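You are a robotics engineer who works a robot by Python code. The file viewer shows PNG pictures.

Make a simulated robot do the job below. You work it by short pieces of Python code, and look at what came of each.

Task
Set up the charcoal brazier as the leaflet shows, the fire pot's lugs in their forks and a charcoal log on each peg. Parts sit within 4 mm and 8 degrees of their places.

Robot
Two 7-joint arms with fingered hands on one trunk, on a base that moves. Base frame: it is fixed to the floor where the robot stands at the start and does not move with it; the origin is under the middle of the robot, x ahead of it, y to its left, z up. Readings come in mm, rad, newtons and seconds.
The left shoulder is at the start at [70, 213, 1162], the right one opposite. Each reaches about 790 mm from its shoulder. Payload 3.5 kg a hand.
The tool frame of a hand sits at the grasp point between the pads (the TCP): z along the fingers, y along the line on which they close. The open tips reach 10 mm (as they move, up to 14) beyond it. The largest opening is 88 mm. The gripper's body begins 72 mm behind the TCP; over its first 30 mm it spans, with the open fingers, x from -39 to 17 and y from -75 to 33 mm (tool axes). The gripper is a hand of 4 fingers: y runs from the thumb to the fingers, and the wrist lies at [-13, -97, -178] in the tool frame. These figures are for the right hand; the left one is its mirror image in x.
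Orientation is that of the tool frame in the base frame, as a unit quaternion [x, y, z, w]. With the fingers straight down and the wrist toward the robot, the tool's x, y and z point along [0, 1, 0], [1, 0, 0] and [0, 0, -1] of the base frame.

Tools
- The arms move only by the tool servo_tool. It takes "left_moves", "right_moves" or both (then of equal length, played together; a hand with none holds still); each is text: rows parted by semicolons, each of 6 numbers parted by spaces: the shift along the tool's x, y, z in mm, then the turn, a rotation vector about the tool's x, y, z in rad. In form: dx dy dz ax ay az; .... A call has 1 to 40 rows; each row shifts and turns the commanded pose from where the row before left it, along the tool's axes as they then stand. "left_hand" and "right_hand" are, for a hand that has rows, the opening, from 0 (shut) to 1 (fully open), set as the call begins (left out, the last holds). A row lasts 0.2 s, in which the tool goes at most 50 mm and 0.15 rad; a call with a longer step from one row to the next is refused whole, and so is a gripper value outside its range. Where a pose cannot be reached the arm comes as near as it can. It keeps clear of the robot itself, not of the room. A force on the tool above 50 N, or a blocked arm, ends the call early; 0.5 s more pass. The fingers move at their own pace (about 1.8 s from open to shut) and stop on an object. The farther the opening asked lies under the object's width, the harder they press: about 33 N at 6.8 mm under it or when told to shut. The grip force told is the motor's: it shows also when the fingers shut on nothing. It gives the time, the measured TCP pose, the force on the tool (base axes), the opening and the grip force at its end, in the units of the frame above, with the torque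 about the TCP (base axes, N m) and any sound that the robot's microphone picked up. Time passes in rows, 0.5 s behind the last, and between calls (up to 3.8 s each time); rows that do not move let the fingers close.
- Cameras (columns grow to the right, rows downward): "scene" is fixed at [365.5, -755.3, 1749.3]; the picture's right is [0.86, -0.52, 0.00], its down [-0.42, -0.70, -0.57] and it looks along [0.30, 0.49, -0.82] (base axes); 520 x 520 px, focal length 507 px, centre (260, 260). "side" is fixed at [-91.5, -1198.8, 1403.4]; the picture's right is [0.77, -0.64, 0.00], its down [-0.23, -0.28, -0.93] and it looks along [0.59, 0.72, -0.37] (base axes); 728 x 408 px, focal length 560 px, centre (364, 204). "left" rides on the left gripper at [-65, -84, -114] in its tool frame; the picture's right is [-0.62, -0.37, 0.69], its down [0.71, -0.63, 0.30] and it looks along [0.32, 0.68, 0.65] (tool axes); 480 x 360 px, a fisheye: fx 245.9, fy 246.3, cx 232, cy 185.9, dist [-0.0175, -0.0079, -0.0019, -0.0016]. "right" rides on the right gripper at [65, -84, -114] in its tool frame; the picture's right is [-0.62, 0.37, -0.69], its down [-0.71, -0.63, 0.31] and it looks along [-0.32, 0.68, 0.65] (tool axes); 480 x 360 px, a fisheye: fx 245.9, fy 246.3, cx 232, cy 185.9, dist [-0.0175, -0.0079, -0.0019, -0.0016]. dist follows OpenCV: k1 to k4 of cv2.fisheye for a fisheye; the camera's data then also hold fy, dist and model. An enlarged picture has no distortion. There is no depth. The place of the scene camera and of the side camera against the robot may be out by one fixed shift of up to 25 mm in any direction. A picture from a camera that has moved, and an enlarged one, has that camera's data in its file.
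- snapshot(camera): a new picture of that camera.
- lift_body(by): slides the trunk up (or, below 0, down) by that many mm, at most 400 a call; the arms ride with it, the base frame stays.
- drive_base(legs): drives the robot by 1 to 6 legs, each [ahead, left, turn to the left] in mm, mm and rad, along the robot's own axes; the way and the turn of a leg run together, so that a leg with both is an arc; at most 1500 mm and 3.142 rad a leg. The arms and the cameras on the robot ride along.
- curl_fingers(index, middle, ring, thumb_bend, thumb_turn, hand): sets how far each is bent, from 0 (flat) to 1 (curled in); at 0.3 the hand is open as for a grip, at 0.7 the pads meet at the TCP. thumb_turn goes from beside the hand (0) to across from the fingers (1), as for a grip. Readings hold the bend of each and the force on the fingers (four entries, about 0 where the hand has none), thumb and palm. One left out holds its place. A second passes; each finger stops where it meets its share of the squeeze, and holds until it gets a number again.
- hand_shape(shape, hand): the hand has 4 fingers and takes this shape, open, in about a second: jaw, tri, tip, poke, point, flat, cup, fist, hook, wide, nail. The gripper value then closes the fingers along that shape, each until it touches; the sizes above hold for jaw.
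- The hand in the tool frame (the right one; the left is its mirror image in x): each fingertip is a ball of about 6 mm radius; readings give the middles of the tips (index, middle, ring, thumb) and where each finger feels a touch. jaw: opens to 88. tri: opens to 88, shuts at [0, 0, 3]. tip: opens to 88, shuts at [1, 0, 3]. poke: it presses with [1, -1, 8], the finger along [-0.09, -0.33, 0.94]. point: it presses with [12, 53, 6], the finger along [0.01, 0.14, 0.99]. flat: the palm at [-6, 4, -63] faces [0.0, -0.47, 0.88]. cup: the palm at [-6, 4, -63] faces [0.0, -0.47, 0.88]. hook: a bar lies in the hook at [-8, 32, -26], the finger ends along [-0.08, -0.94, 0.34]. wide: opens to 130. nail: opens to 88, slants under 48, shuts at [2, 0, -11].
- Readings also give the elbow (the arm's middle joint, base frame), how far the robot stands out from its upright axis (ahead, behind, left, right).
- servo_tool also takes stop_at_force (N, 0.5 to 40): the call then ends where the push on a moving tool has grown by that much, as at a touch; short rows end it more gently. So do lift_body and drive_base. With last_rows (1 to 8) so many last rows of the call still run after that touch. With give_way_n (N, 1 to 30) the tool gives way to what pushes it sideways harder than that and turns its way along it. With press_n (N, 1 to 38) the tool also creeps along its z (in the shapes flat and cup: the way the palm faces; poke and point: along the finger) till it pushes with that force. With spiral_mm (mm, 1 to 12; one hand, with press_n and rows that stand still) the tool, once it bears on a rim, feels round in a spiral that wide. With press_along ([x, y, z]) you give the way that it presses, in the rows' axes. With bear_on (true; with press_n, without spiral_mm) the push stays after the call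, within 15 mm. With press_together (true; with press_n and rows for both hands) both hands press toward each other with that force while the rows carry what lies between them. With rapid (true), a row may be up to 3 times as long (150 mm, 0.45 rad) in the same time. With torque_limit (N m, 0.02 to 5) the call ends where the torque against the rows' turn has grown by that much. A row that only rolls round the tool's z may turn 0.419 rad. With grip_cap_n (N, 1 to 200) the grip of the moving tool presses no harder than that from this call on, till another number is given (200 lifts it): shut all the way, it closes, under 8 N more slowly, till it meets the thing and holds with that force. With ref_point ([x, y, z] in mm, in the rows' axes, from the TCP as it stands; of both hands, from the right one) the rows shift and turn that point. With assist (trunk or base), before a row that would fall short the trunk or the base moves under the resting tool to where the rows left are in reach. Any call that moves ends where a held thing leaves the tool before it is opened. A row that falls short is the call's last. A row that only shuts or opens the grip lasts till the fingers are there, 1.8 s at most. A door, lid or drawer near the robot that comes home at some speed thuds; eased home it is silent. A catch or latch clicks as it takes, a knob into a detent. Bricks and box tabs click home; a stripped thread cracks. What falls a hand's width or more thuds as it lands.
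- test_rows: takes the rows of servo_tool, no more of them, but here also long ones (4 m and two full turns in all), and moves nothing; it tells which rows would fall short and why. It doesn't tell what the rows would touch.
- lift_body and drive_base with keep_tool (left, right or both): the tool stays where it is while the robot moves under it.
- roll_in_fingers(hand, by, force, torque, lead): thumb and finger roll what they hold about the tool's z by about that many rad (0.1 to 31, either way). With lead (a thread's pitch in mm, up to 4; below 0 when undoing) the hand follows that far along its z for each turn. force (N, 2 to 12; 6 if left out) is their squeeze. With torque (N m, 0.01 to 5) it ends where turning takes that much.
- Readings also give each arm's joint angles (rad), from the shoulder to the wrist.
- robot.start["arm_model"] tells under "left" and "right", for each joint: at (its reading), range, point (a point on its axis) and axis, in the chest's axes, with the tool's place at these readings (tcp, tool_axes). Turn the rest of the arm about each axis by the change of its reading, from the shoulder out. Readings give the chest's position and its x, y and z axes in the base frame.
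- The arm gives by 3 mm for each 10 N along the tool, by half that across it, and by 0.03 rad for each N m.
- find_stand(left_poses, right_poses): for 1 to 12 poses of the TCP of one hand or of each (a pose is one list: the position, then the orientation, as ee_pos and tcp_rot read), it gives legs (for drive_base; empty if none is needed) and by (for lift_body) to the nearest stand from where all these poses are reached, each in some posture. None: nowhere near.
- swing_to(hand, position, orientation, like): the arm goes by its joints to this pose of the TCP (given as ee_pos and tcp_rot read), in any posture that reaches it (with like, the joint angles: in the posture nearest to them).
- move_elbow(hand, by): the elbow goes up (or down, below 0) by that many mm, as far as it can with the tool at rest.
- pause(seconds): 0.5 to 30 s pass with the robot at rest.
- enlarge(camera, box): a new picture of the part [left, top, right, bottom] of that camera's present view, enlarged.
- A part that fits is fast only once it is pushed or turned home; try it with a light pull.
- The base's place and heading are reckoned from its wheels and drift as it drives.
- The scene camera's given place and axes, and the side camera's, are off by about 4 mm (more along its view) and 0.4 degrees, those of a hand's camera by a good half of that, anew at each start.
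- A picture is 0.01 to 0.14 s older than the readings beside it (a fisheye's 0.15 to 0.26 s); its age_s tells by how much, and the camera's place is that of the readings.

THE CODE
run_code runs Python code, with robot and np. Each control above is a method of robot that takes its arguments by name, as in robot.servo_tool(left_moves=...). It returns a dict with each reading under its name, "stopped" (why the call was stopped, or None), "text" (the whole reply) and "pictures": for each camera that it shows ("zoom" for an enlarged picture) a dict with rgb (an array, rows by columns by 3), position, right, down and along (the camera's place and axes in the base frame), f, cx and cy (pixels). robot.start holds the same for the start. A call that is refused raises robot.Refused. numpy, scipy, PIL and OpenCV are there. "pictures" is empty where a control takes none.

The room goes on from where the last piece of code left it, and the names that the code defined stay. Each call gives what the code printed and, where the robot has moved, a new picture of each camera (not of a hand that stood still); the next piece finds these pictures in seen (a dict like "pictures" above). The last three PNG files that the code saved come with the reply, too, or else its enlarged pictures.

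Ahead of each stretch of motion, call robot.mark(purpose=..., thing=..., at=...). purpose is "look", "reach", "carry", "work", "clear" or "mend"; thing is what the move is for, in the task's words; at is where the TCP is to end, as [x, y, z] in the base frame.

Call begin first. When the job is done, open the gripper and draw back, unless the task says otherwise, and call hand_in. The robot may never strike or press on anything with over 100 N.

Request:
begin()

```text
The code runs in /workdir/runs/start0.
clock: 0.0
left_ee_pos: [525.3, 200.7, 1161.4]
left_tcp_rot: [0.707, 0.707, 0.0, 0.0]
left_ft_force: [-0.1, 0.6, -0.1]
left_moment: [-0.01, 0.0, 0.02]
left_grip_width: 88.0
left_finger_force: 0.1
left_shape: jaw
left_bend: [0.3, 0.3, 0.3, 0.3, 0.97]
left_finger forces: [0.0, 0.0, 0.0, 0.1, 0.0, 0.0]
left_fingertips: [[-5.3, 48.7, 1.9], [8.9, 50.5, 3.3], [22.5, 50.2, 0.0], [-0.3, -49.6, 0.7]]
left_joint angles: [2.604, 0.623, 0.972, 1.773, 1.152, -0.232, -0.464]
left_elbow: [213.1, 365.4, 1368.9]
right_ee_pos: [502.0, -252.6, 1041.1]
right_tcp_rot: [0.707, 0.707, -0.001, -0.001]
right_ft_force: [0.9, -0.5, 0.4]
right_moment: [0.01, 0.03, 0.01]
right_grip_width: 87.7
right_finger_force: 0.1
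right_shape: jaw
right_bend: [0.3, 0.3, 0.3, 0.3, 0.97]
right_finger forces: [0.0, 0.0, 0.1, 0.0, 0.0, 0.0]
right_fingertips: [[5.0, 49.4, 2.2], [-9.2, 50.9, 3.4], [-23.2, 49.8, 0.2], [0.0, -49.1, 0.8]]
right_joint angles: [2.524, 0.86, 0.778, 2.068, 0.986, 0.075, -0.466]
right_elbow: [208.3, -422.9, 1321.7]
trunk travel left (down, up): [-725.0, 115.0]
robot x, y, heading: [-0.8, -1.7, -0.002]
stands out: [589.0, 265.0, 441.0, 500.0]
chest position: [2.4, -0.2, 1161.6]
chest axes: [[1.0, 0.0, -0.0029], [0.0, 1.0, 0.0003], [0.0029, -0.0003, 1.0]]
at 0 s; pictures: scene, right, left, side
```

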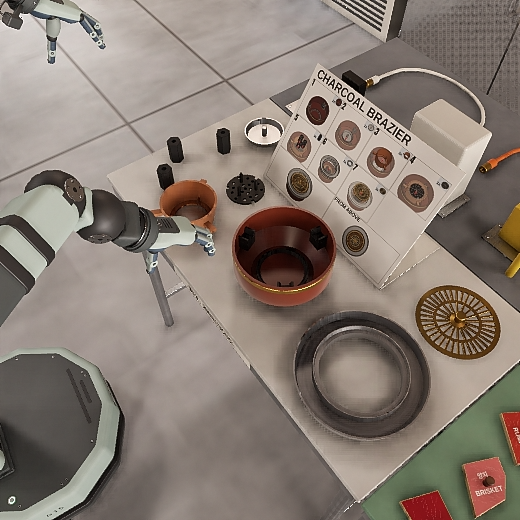

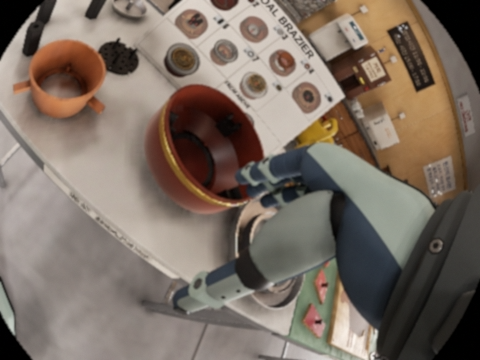

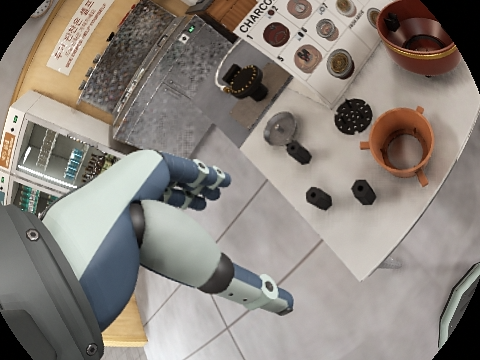

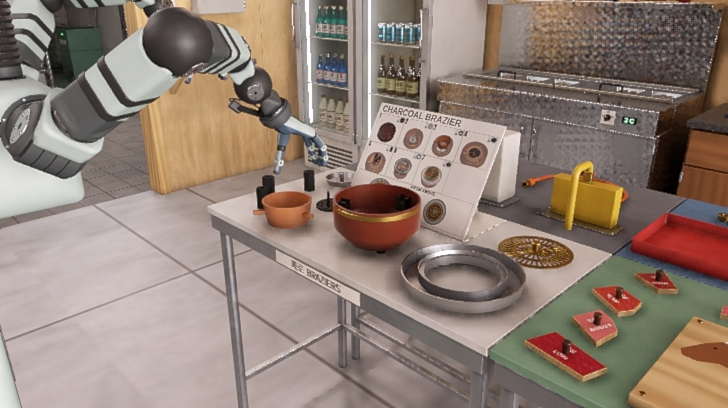

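```python
import numpy as np, cv2
from PIL import Image
def save(p,name):
    Image.fromarray(p['rgb']).save(name)
for k,v in robot.start['pictures'].items():
    print(k,{a:b for a,b in v.items() if a!='rgb'}, v['rgb'].shape)
Z={}
r=robot.enlarge(camera='scene',box=[265,55,475,265]); Z['leaf']=r['pictures']['zoom']
print({a:b for a,b in Z['leaf'].items() if a!='rgb'}, Z['leaf']['rgb'].shape)
r=robot.enlarge(camera='side',box=[345,90,515,245]); Z['leaf_side']=r['pictures']['zoom']
r=robot.enlarge(camera='scene',box=[140,105,300,265]); Z['parts']=r['pictures']['zoom']
print(robot.start['arm_model'])
```

```text
scene {'position': array([ 365.5, -755.3, 1749.3]), 'right': array([ 0.8552, -0.5182,  0.    ]), 'down': array([-0.4245, -0.7006, -0.5736]), 'along': array([ 0.2972,  0.4905, -0.8192]), 'f': 507.1, 'cx': 260.0, 'cy': 260.0, 'age_s': 0.055} (520, 520, 3)
right {'position': array([ 418.5, -187.8, 1154.6]), 'right': array([ 0.3679, -0.6211,  0.6921]), 'down': array([-0.6321, -0.7129, -0.3038]), 'along': array([ 0.682 , -0.3257, -0.6548]), 'f': 245.9, 'cx': 232.0, 'cy': 185.9, 'fy': 246.3, 'dist': array([-0.0175, -0.0079, -0.0019, -0.0016]), 'model': 'fisheye', 'age_s': 0.163} (360, 480, 3)
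left {'position': array([ 441.8,  136.9, 1275.5]), 'right': array([-0.3693, -0.6208, -0.6915]), 'down': array([-0.6314,  0.7136, -0.3035]), 'along': array([ 0.6818,  0.3246, -0.6556]), 'f': 245.9, 'cx': 232.0, 'cy': 185.9, 'fy': 246.3, 'dist': array([-0.0175, -0.0079, -0.0019, -0.0016]), 'model': 'fisheye', 'age_s': 0.173} (360, 480, 3)
side {'position': array([  -91.5, -1198.8,  1403.4]), 'right': array([ 0.7705, -0.6375,  0.    ]), 'down': array([-0.2336, -0.2823, -0.9304]), 'along': array([ 0.5931,  0.7169, -0.3664]), 'f': 560.5, 'cx': 364.0, 'cy': 204.0, 'age_s': 0.054} (408, 728, 3)
{'position': array([ 365.5, -755.3, 1749.3]), 'right': array([ 0.8552, -0.5182,  0.    ]), 'down': array([-0.4245, -0.7006, -0.5736]), 'along': array([ 0.2972,  0.4905, -0.8192]), 'f': 1255.7, 'cx': -12.4, 'cy': 507.6, 'age_s': 0.055} (520, 520, 3)
{'left': {'at': [2.60421, 0.62308, 0.97215, 1.77395, 1.15262, -0.23248, -0.46478], 'range': [[-1.15192, 2.96706], [-0.40143, 2.56563], [-2.56563, 2.56563], [0.03491, 2.51327], [-1.46608, 1.46608], [-2.00713, 2.00713], [-3.00197, 3.00197]], 'point': [[66.7, 145.7, 0.3], [66.7, 213.2, 0.3], [103.3, 264.9, 62.1], [209.9, 366.1, 210.1], [365.9, 207.0, 227.2], [420.4, 214.5, 180.2], [453.7, 214.5, 136.5]], 'axis': [[0.0, -1.0, 0.0003], [-0.8605, 0.0001, 0.5095], [-0.4137, -0.5838, -0.6986], [0.5433, 0.4574, -0.704], [0.5526, 0.4365, 0.71], [0.3569, -0.8938, 0.2717], [-0.6056, 0.0001, 0.7958]], 'slides': [False, False, False, False, False, False, False], 'tcp': [518.1, 201.9, 2.9], 'tool_axes': [[-0.0002, 1.0, -0.0003], [1.0, 0.0002, 0.0047], [0.0047, -0.0002, -1.0]]}, 'right': {'at': [2.52305, 0.86027, 0.77824, 2.06734, 0.98629, 0.07575, -0.46635], 'range': [[-1.15192, 2.96706], [-0.40143, 2.56563], [-2.56563, 2.56563], [0.03491, 2.51327], [-1.46608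, 1.46608], [-2.00713, 2.00713], [-3.00197, 3.00197]], 'point': [[66.7, -145.1, 0.4], [66.7, -212.6, 0.4], [100.0, -279.6, 47.6], [203.5, -423.0, 158.3], [358.7, -266.7, 120.4], [398.5, -264.3, 60.0], [431.8, -264.3, 16.3]], 'axis': [[0.0, -1.0, 0.0003], [0.8164, -0.0002, -0.5775], [0.3767, -0.7579, 0.5327], [-0.2614, 0.4647, 0.846], [-0.7546, 0.4482, -0.4793], [-0.3578, -0.8933, -0.272], [0.6056, -0.0003, -0.7957]], 'slides': [False, False, False, False, False, False, False], 'tcp': [496.2, -251.7, -117.3], 'tool_axes': [[0.0001, 1.0, -0.0003], [1.0, 0.0, 0.0048], [0.0048, -0.0003, -1.0]]}}
at 0 s; pictures: 002_zoom.png, 003_zoom.png, 004_zoom.png
```

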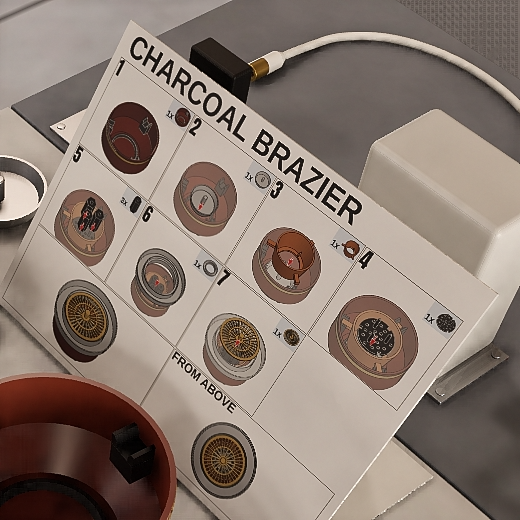

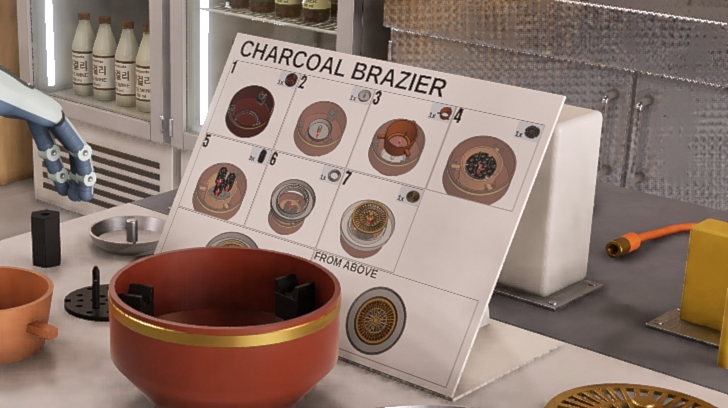

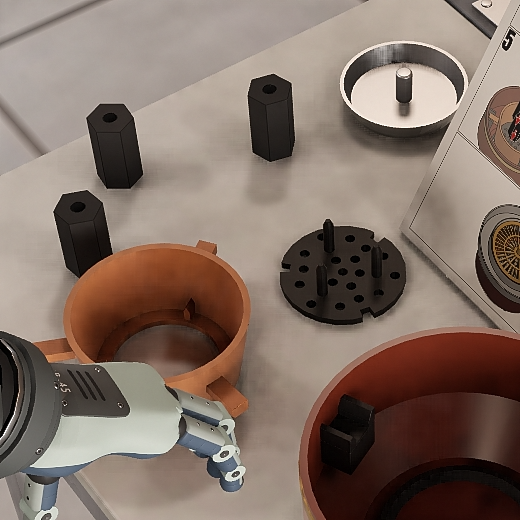

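```python
def zoom(cam,box,key=None):
    r=robot.enlarge(camera=cam,box=box); p=r['pictures']['zoom']
    if key: Z[key]=p
    return p
def up(p,name,s=2):
    im=Image.fromarray(p['rgb']); im=im.resize((int(im.width*s),int(im.height*s)),Image.LANCZOS); im.save(name)
up(zoom('scene',[292,82,378,168]),'a.png')
up(zoom('scene',[360,135,446,221]),'b.png')
up(zoom('scene',[280,130,386,236]),'c.png')
```

```text
at 0 s; pictures: a.png, b.png, c.png
```

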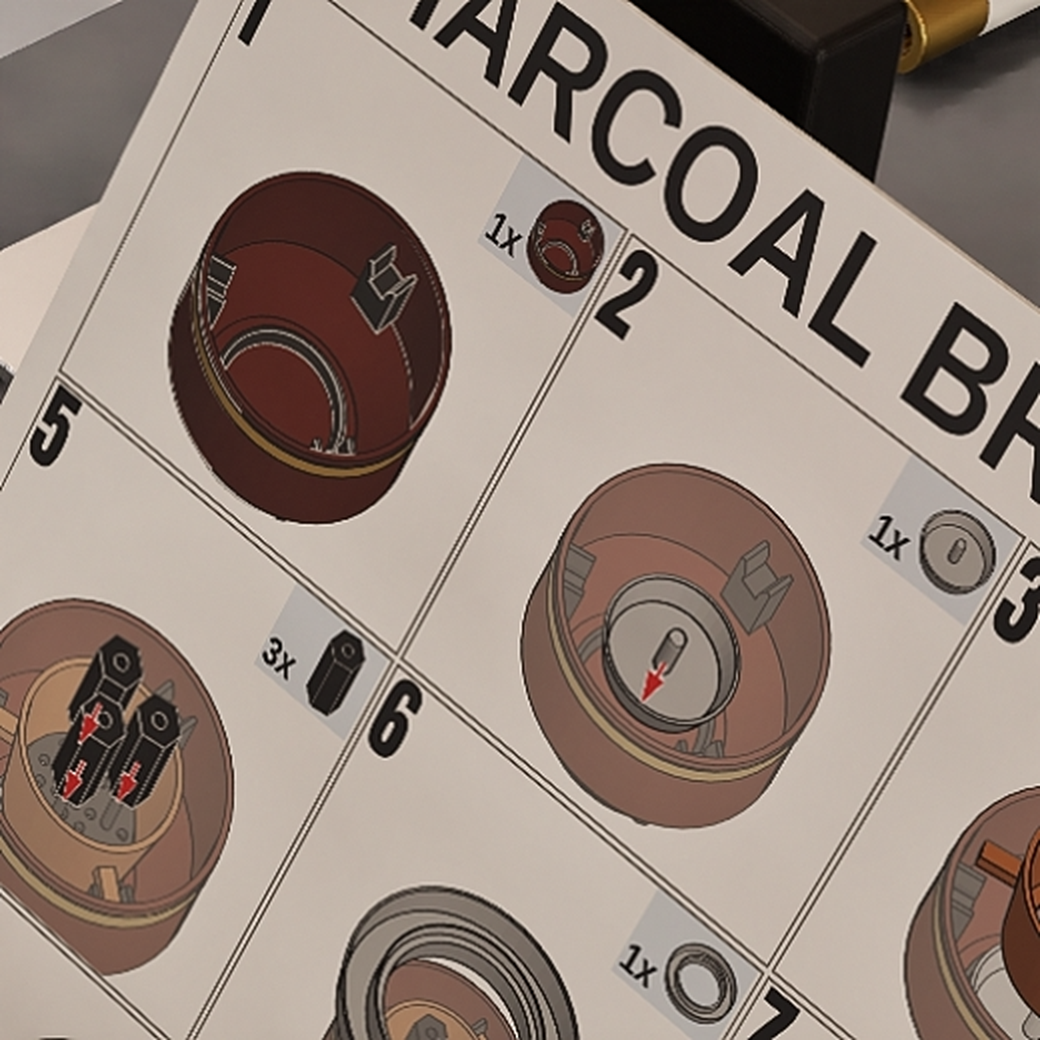

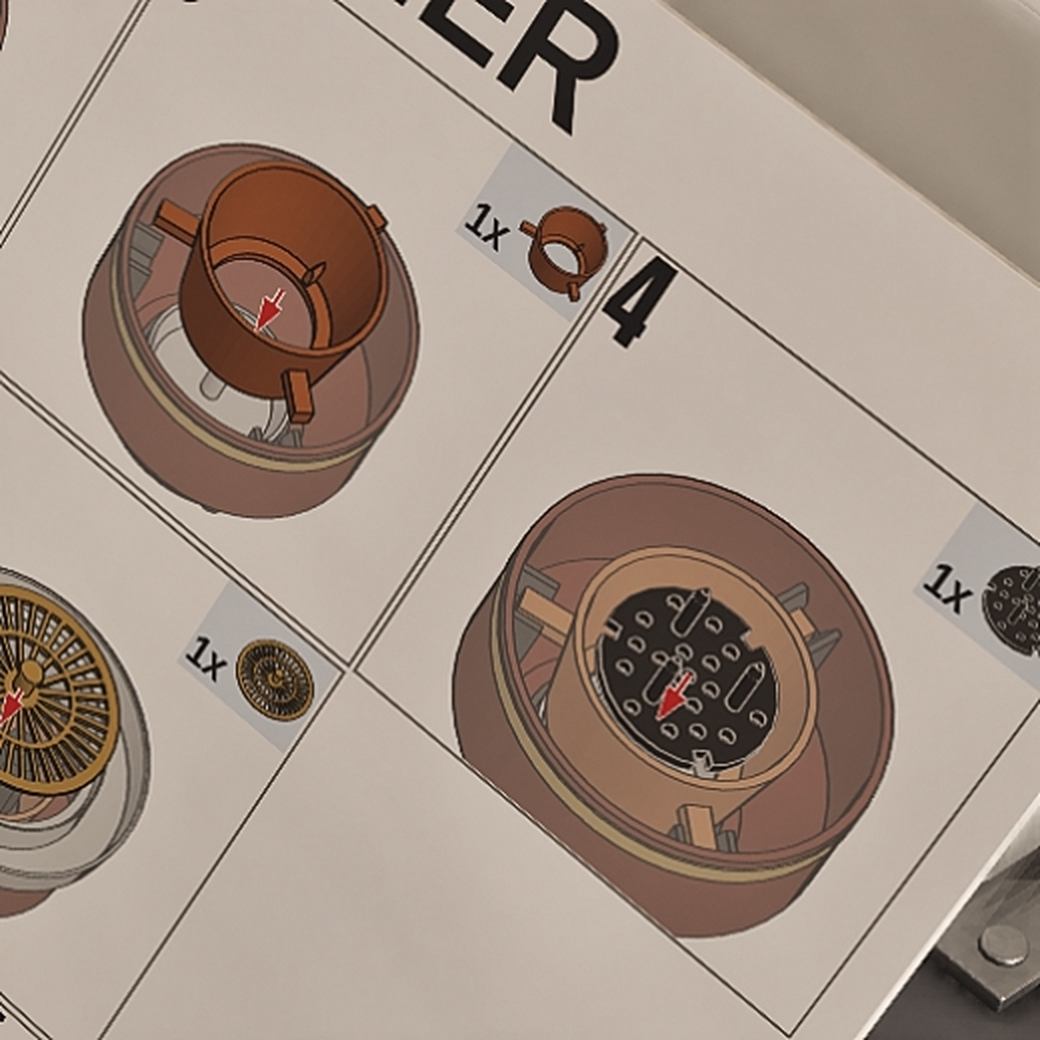

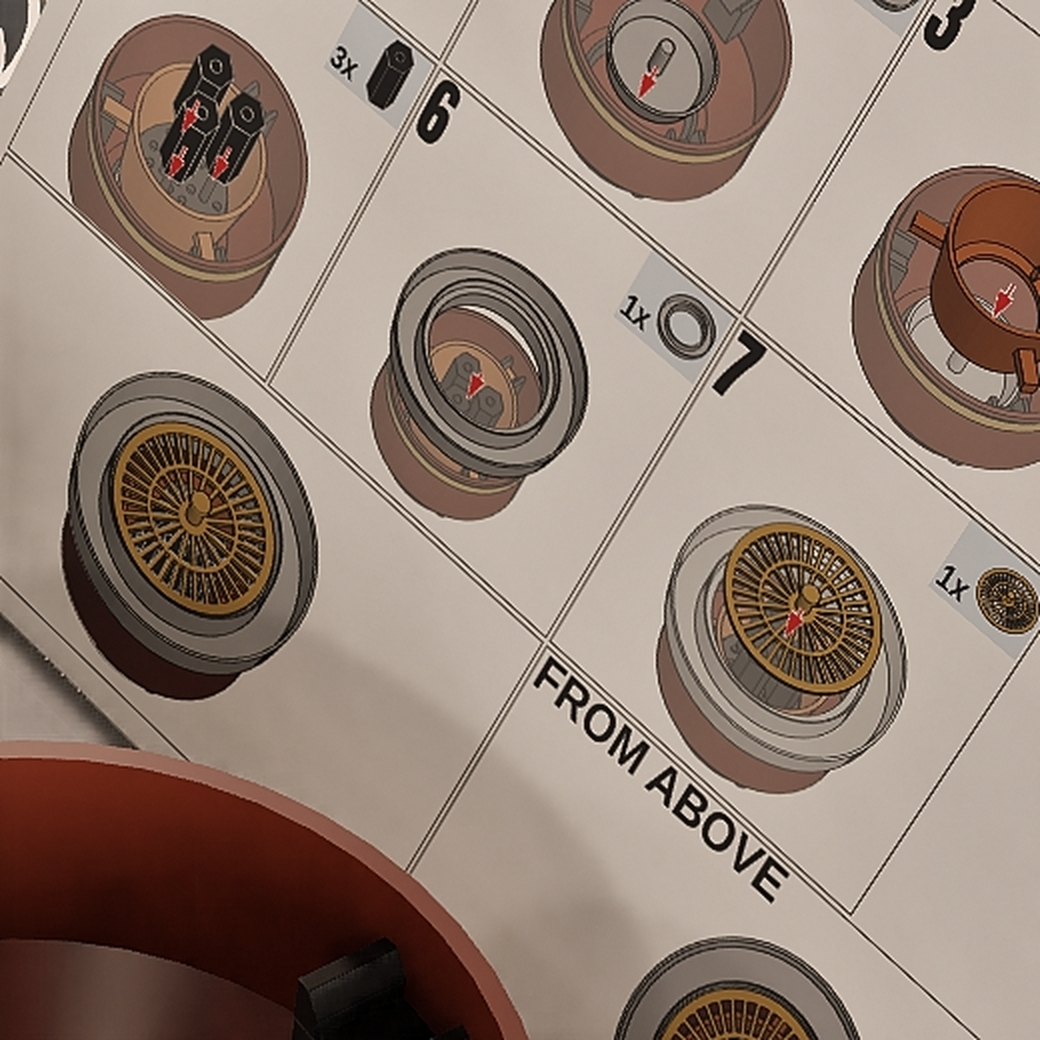

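```python
up(zoom('scene',[225,195,345,315],'s_bowl'),'a.png')
up(zoom('scene',[285,300,440,455],'s_ring'),'b.png')
up(zoom('scene',[410,275,506,371],'s_grill'),'c.png')
```

```text
at 0 s; pictures: a.png, b.png, c.png
```

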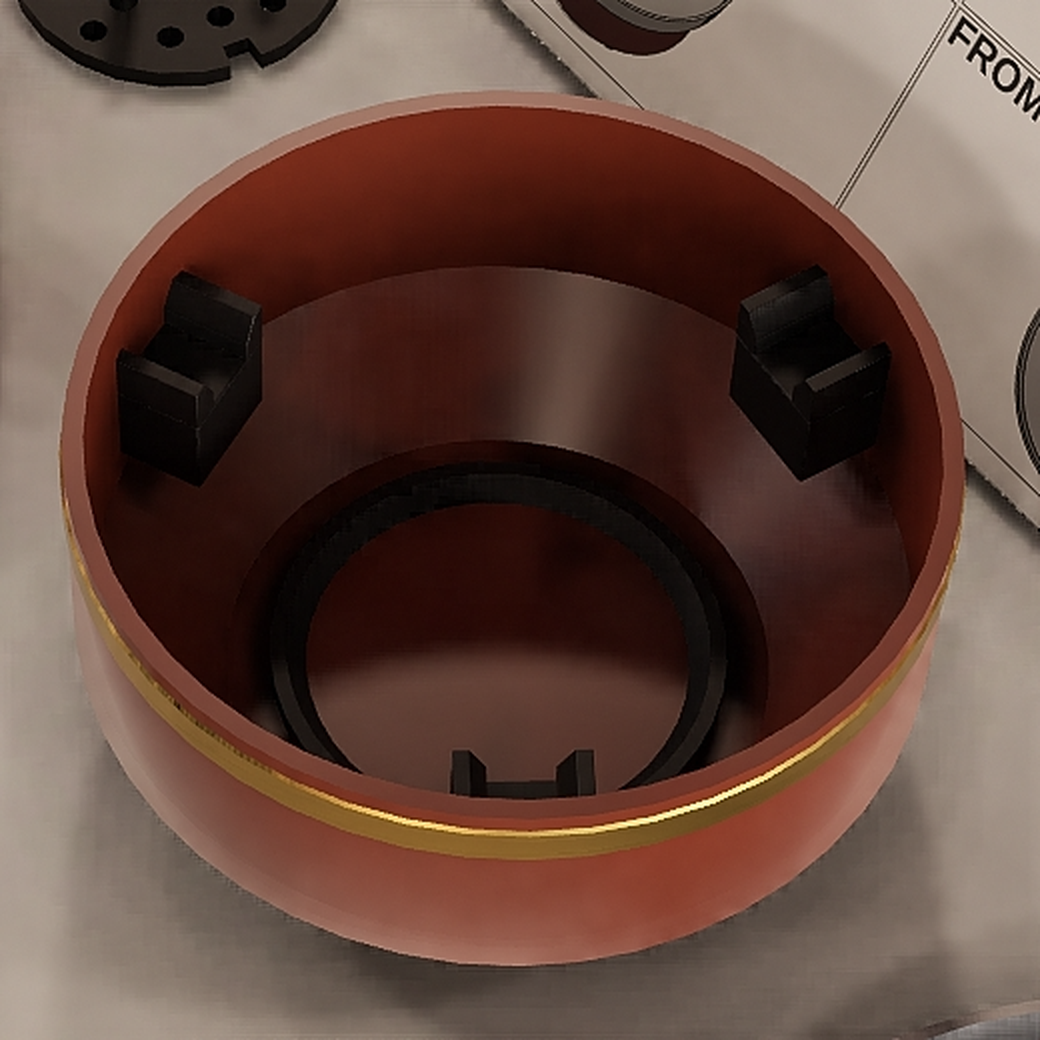

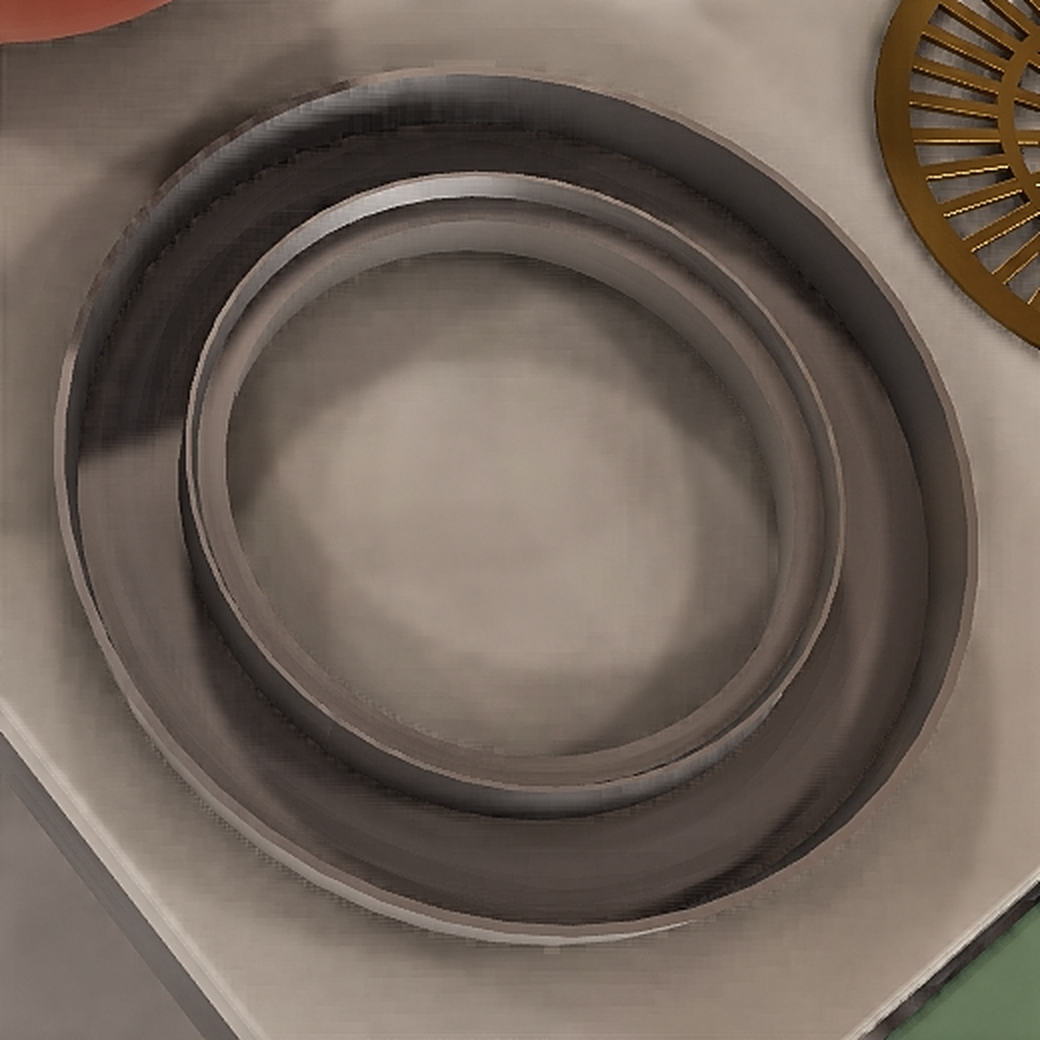

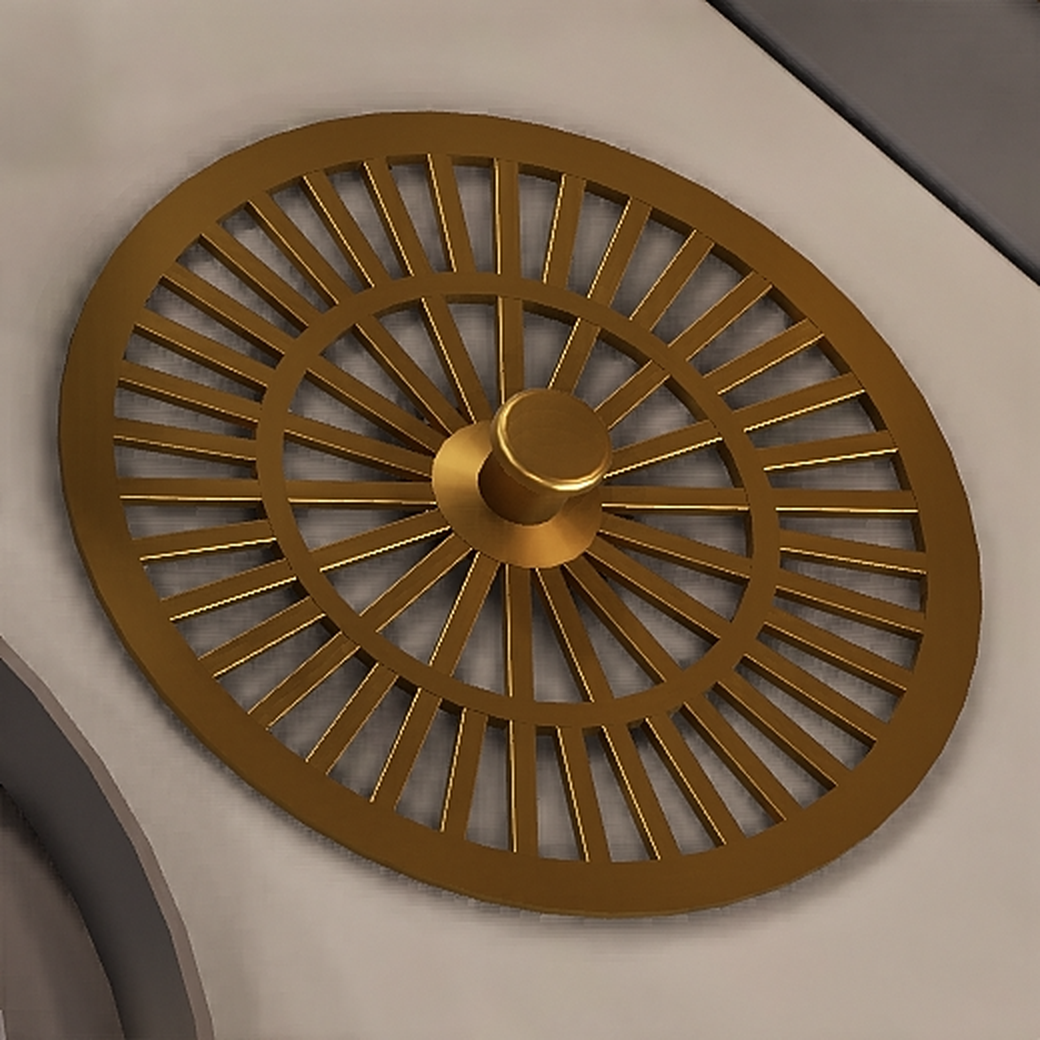

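```python
up(zoom('side',[240,160,365,230],'d_parts'),'a.png')
up(zoom('side',[310,180,450,258],'d_bowl'),'b.png')
up(zoom('side',[390,215,590,327],'d_ring'),'c.png')
```

```text
at 0 s; pictures: a.png, b.png, c.png
```

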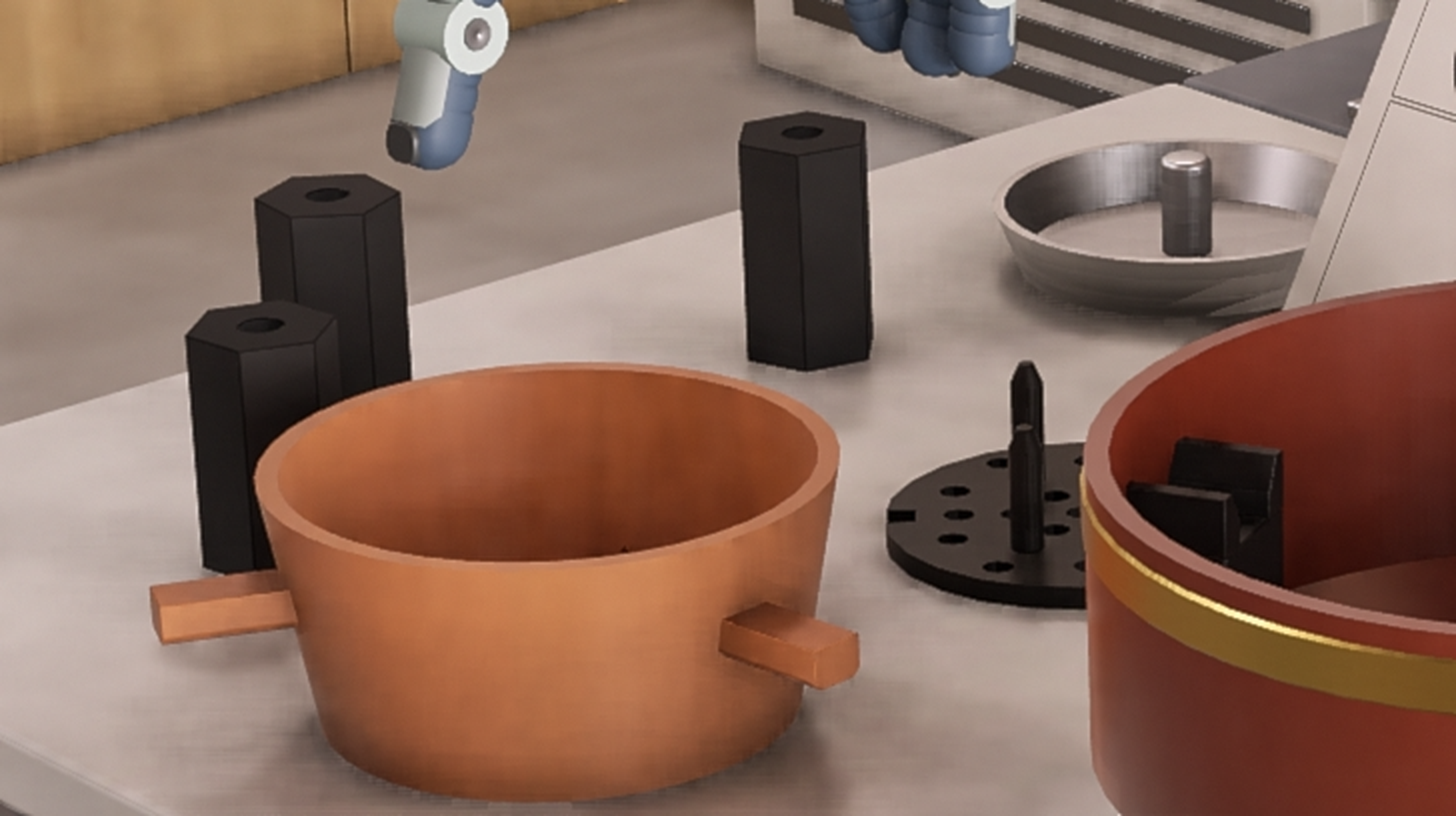

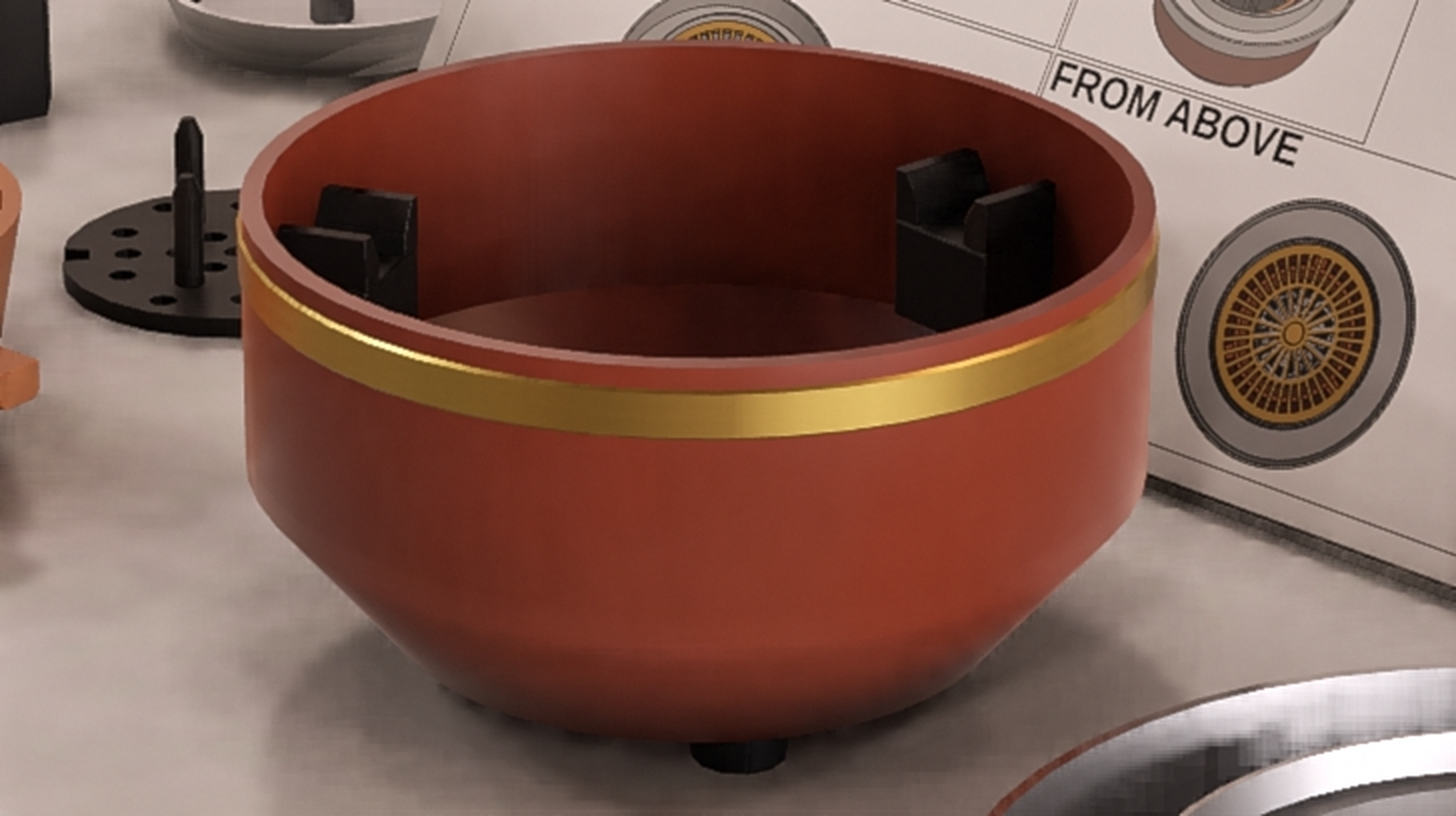

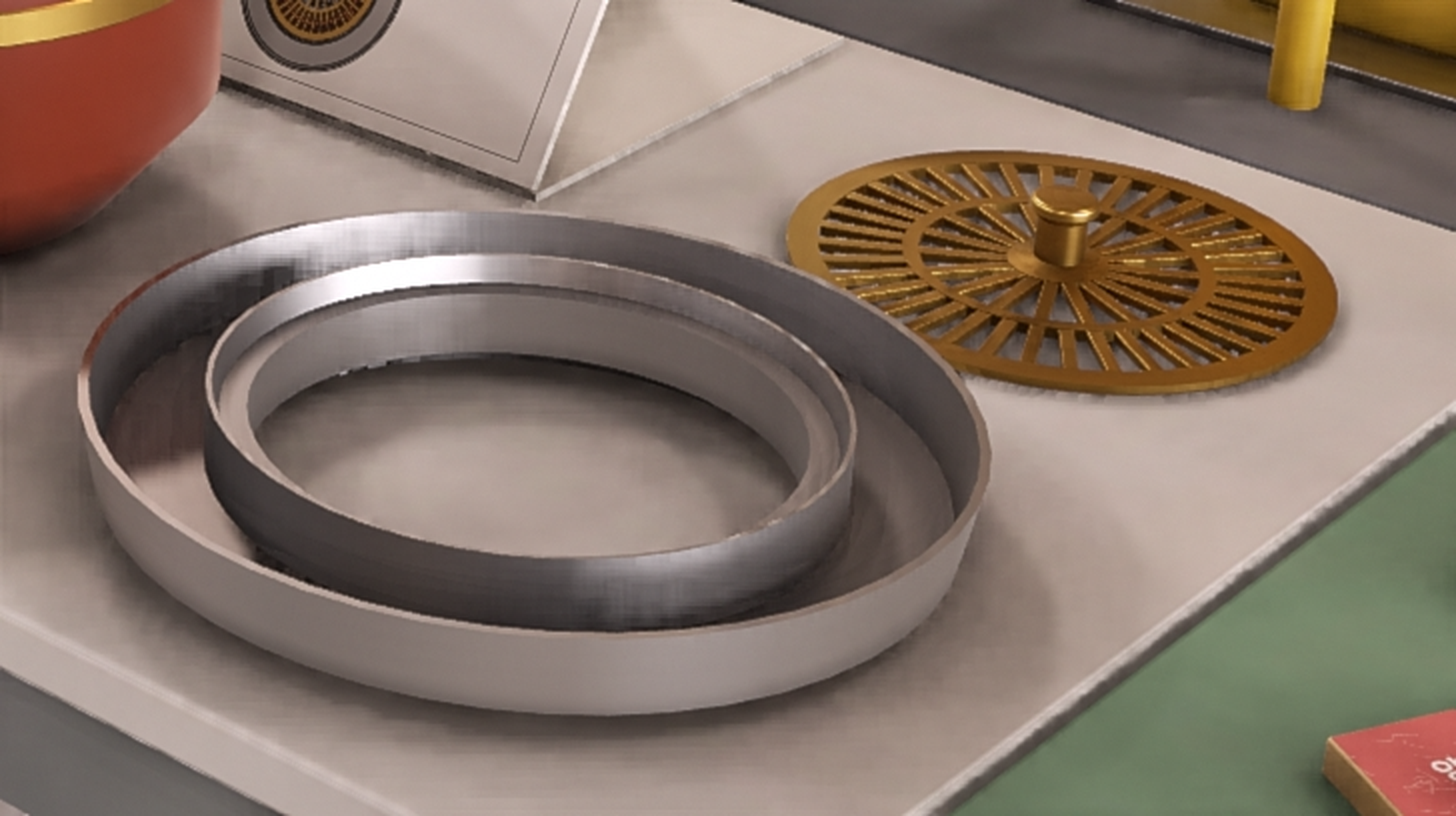

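```python
up(zoom('left',[250,85,450,235],'l_parts'),'a.png',3)
up(zoom('right',[0,0,160,120],'r_parts'),'b.png',3)
up(zoom('right',[125,80,305,215],'r_bowl'),'c.png',3)
for k in ['l_parts','r_parts','r_bowl']:
    print({a:b for a,b in Z[k].items() if a!='rgb'}, Z[k]['rgb'].shape)
```

```text
{'position': array([ 441.8,  136.9, 1275.5]), 'right': array([-0.3693, -0.6208, -0.6915]), 'down': array([-0.6314,  0.7136, -0.3035]), 'along': array([ 0.6818,  0.3246, -0.6556]), 'f': 353.1, 'cx': -26.3, 'cy': 304.8, 'age_s': 0.173} (480, 480, 3)
{'position': array([ 418.5, -187.8, 1154.6]), 'right': array([ 0.3679, -0.6211,  0.6921]), 'down': array([-0.6321, -0.7129, -0.3038]), 'along': array([ 0.682 , -0.3257, -0.6548]), 'f': 257.9, 'cx': 552.9, 'cy': 552.9, 'age_s': 0.163} (480, 480, 3)
{'position': array([ 418.5, -187.8, 1154.6]), 'right': array([ 0.3679, -0.6211,  0.6921]), 'down': array([-0.6321, -0.7129, -0.3038]), 'along': array([ 0.682 , -0.3257, -0.6548]), 'f': 575.8, 'cx': 290.2, 'cy': 346.6, 'age_s': 0.163} (480, 480, 3)
at 0 s; pictures: a.png, b.png, c.png
```

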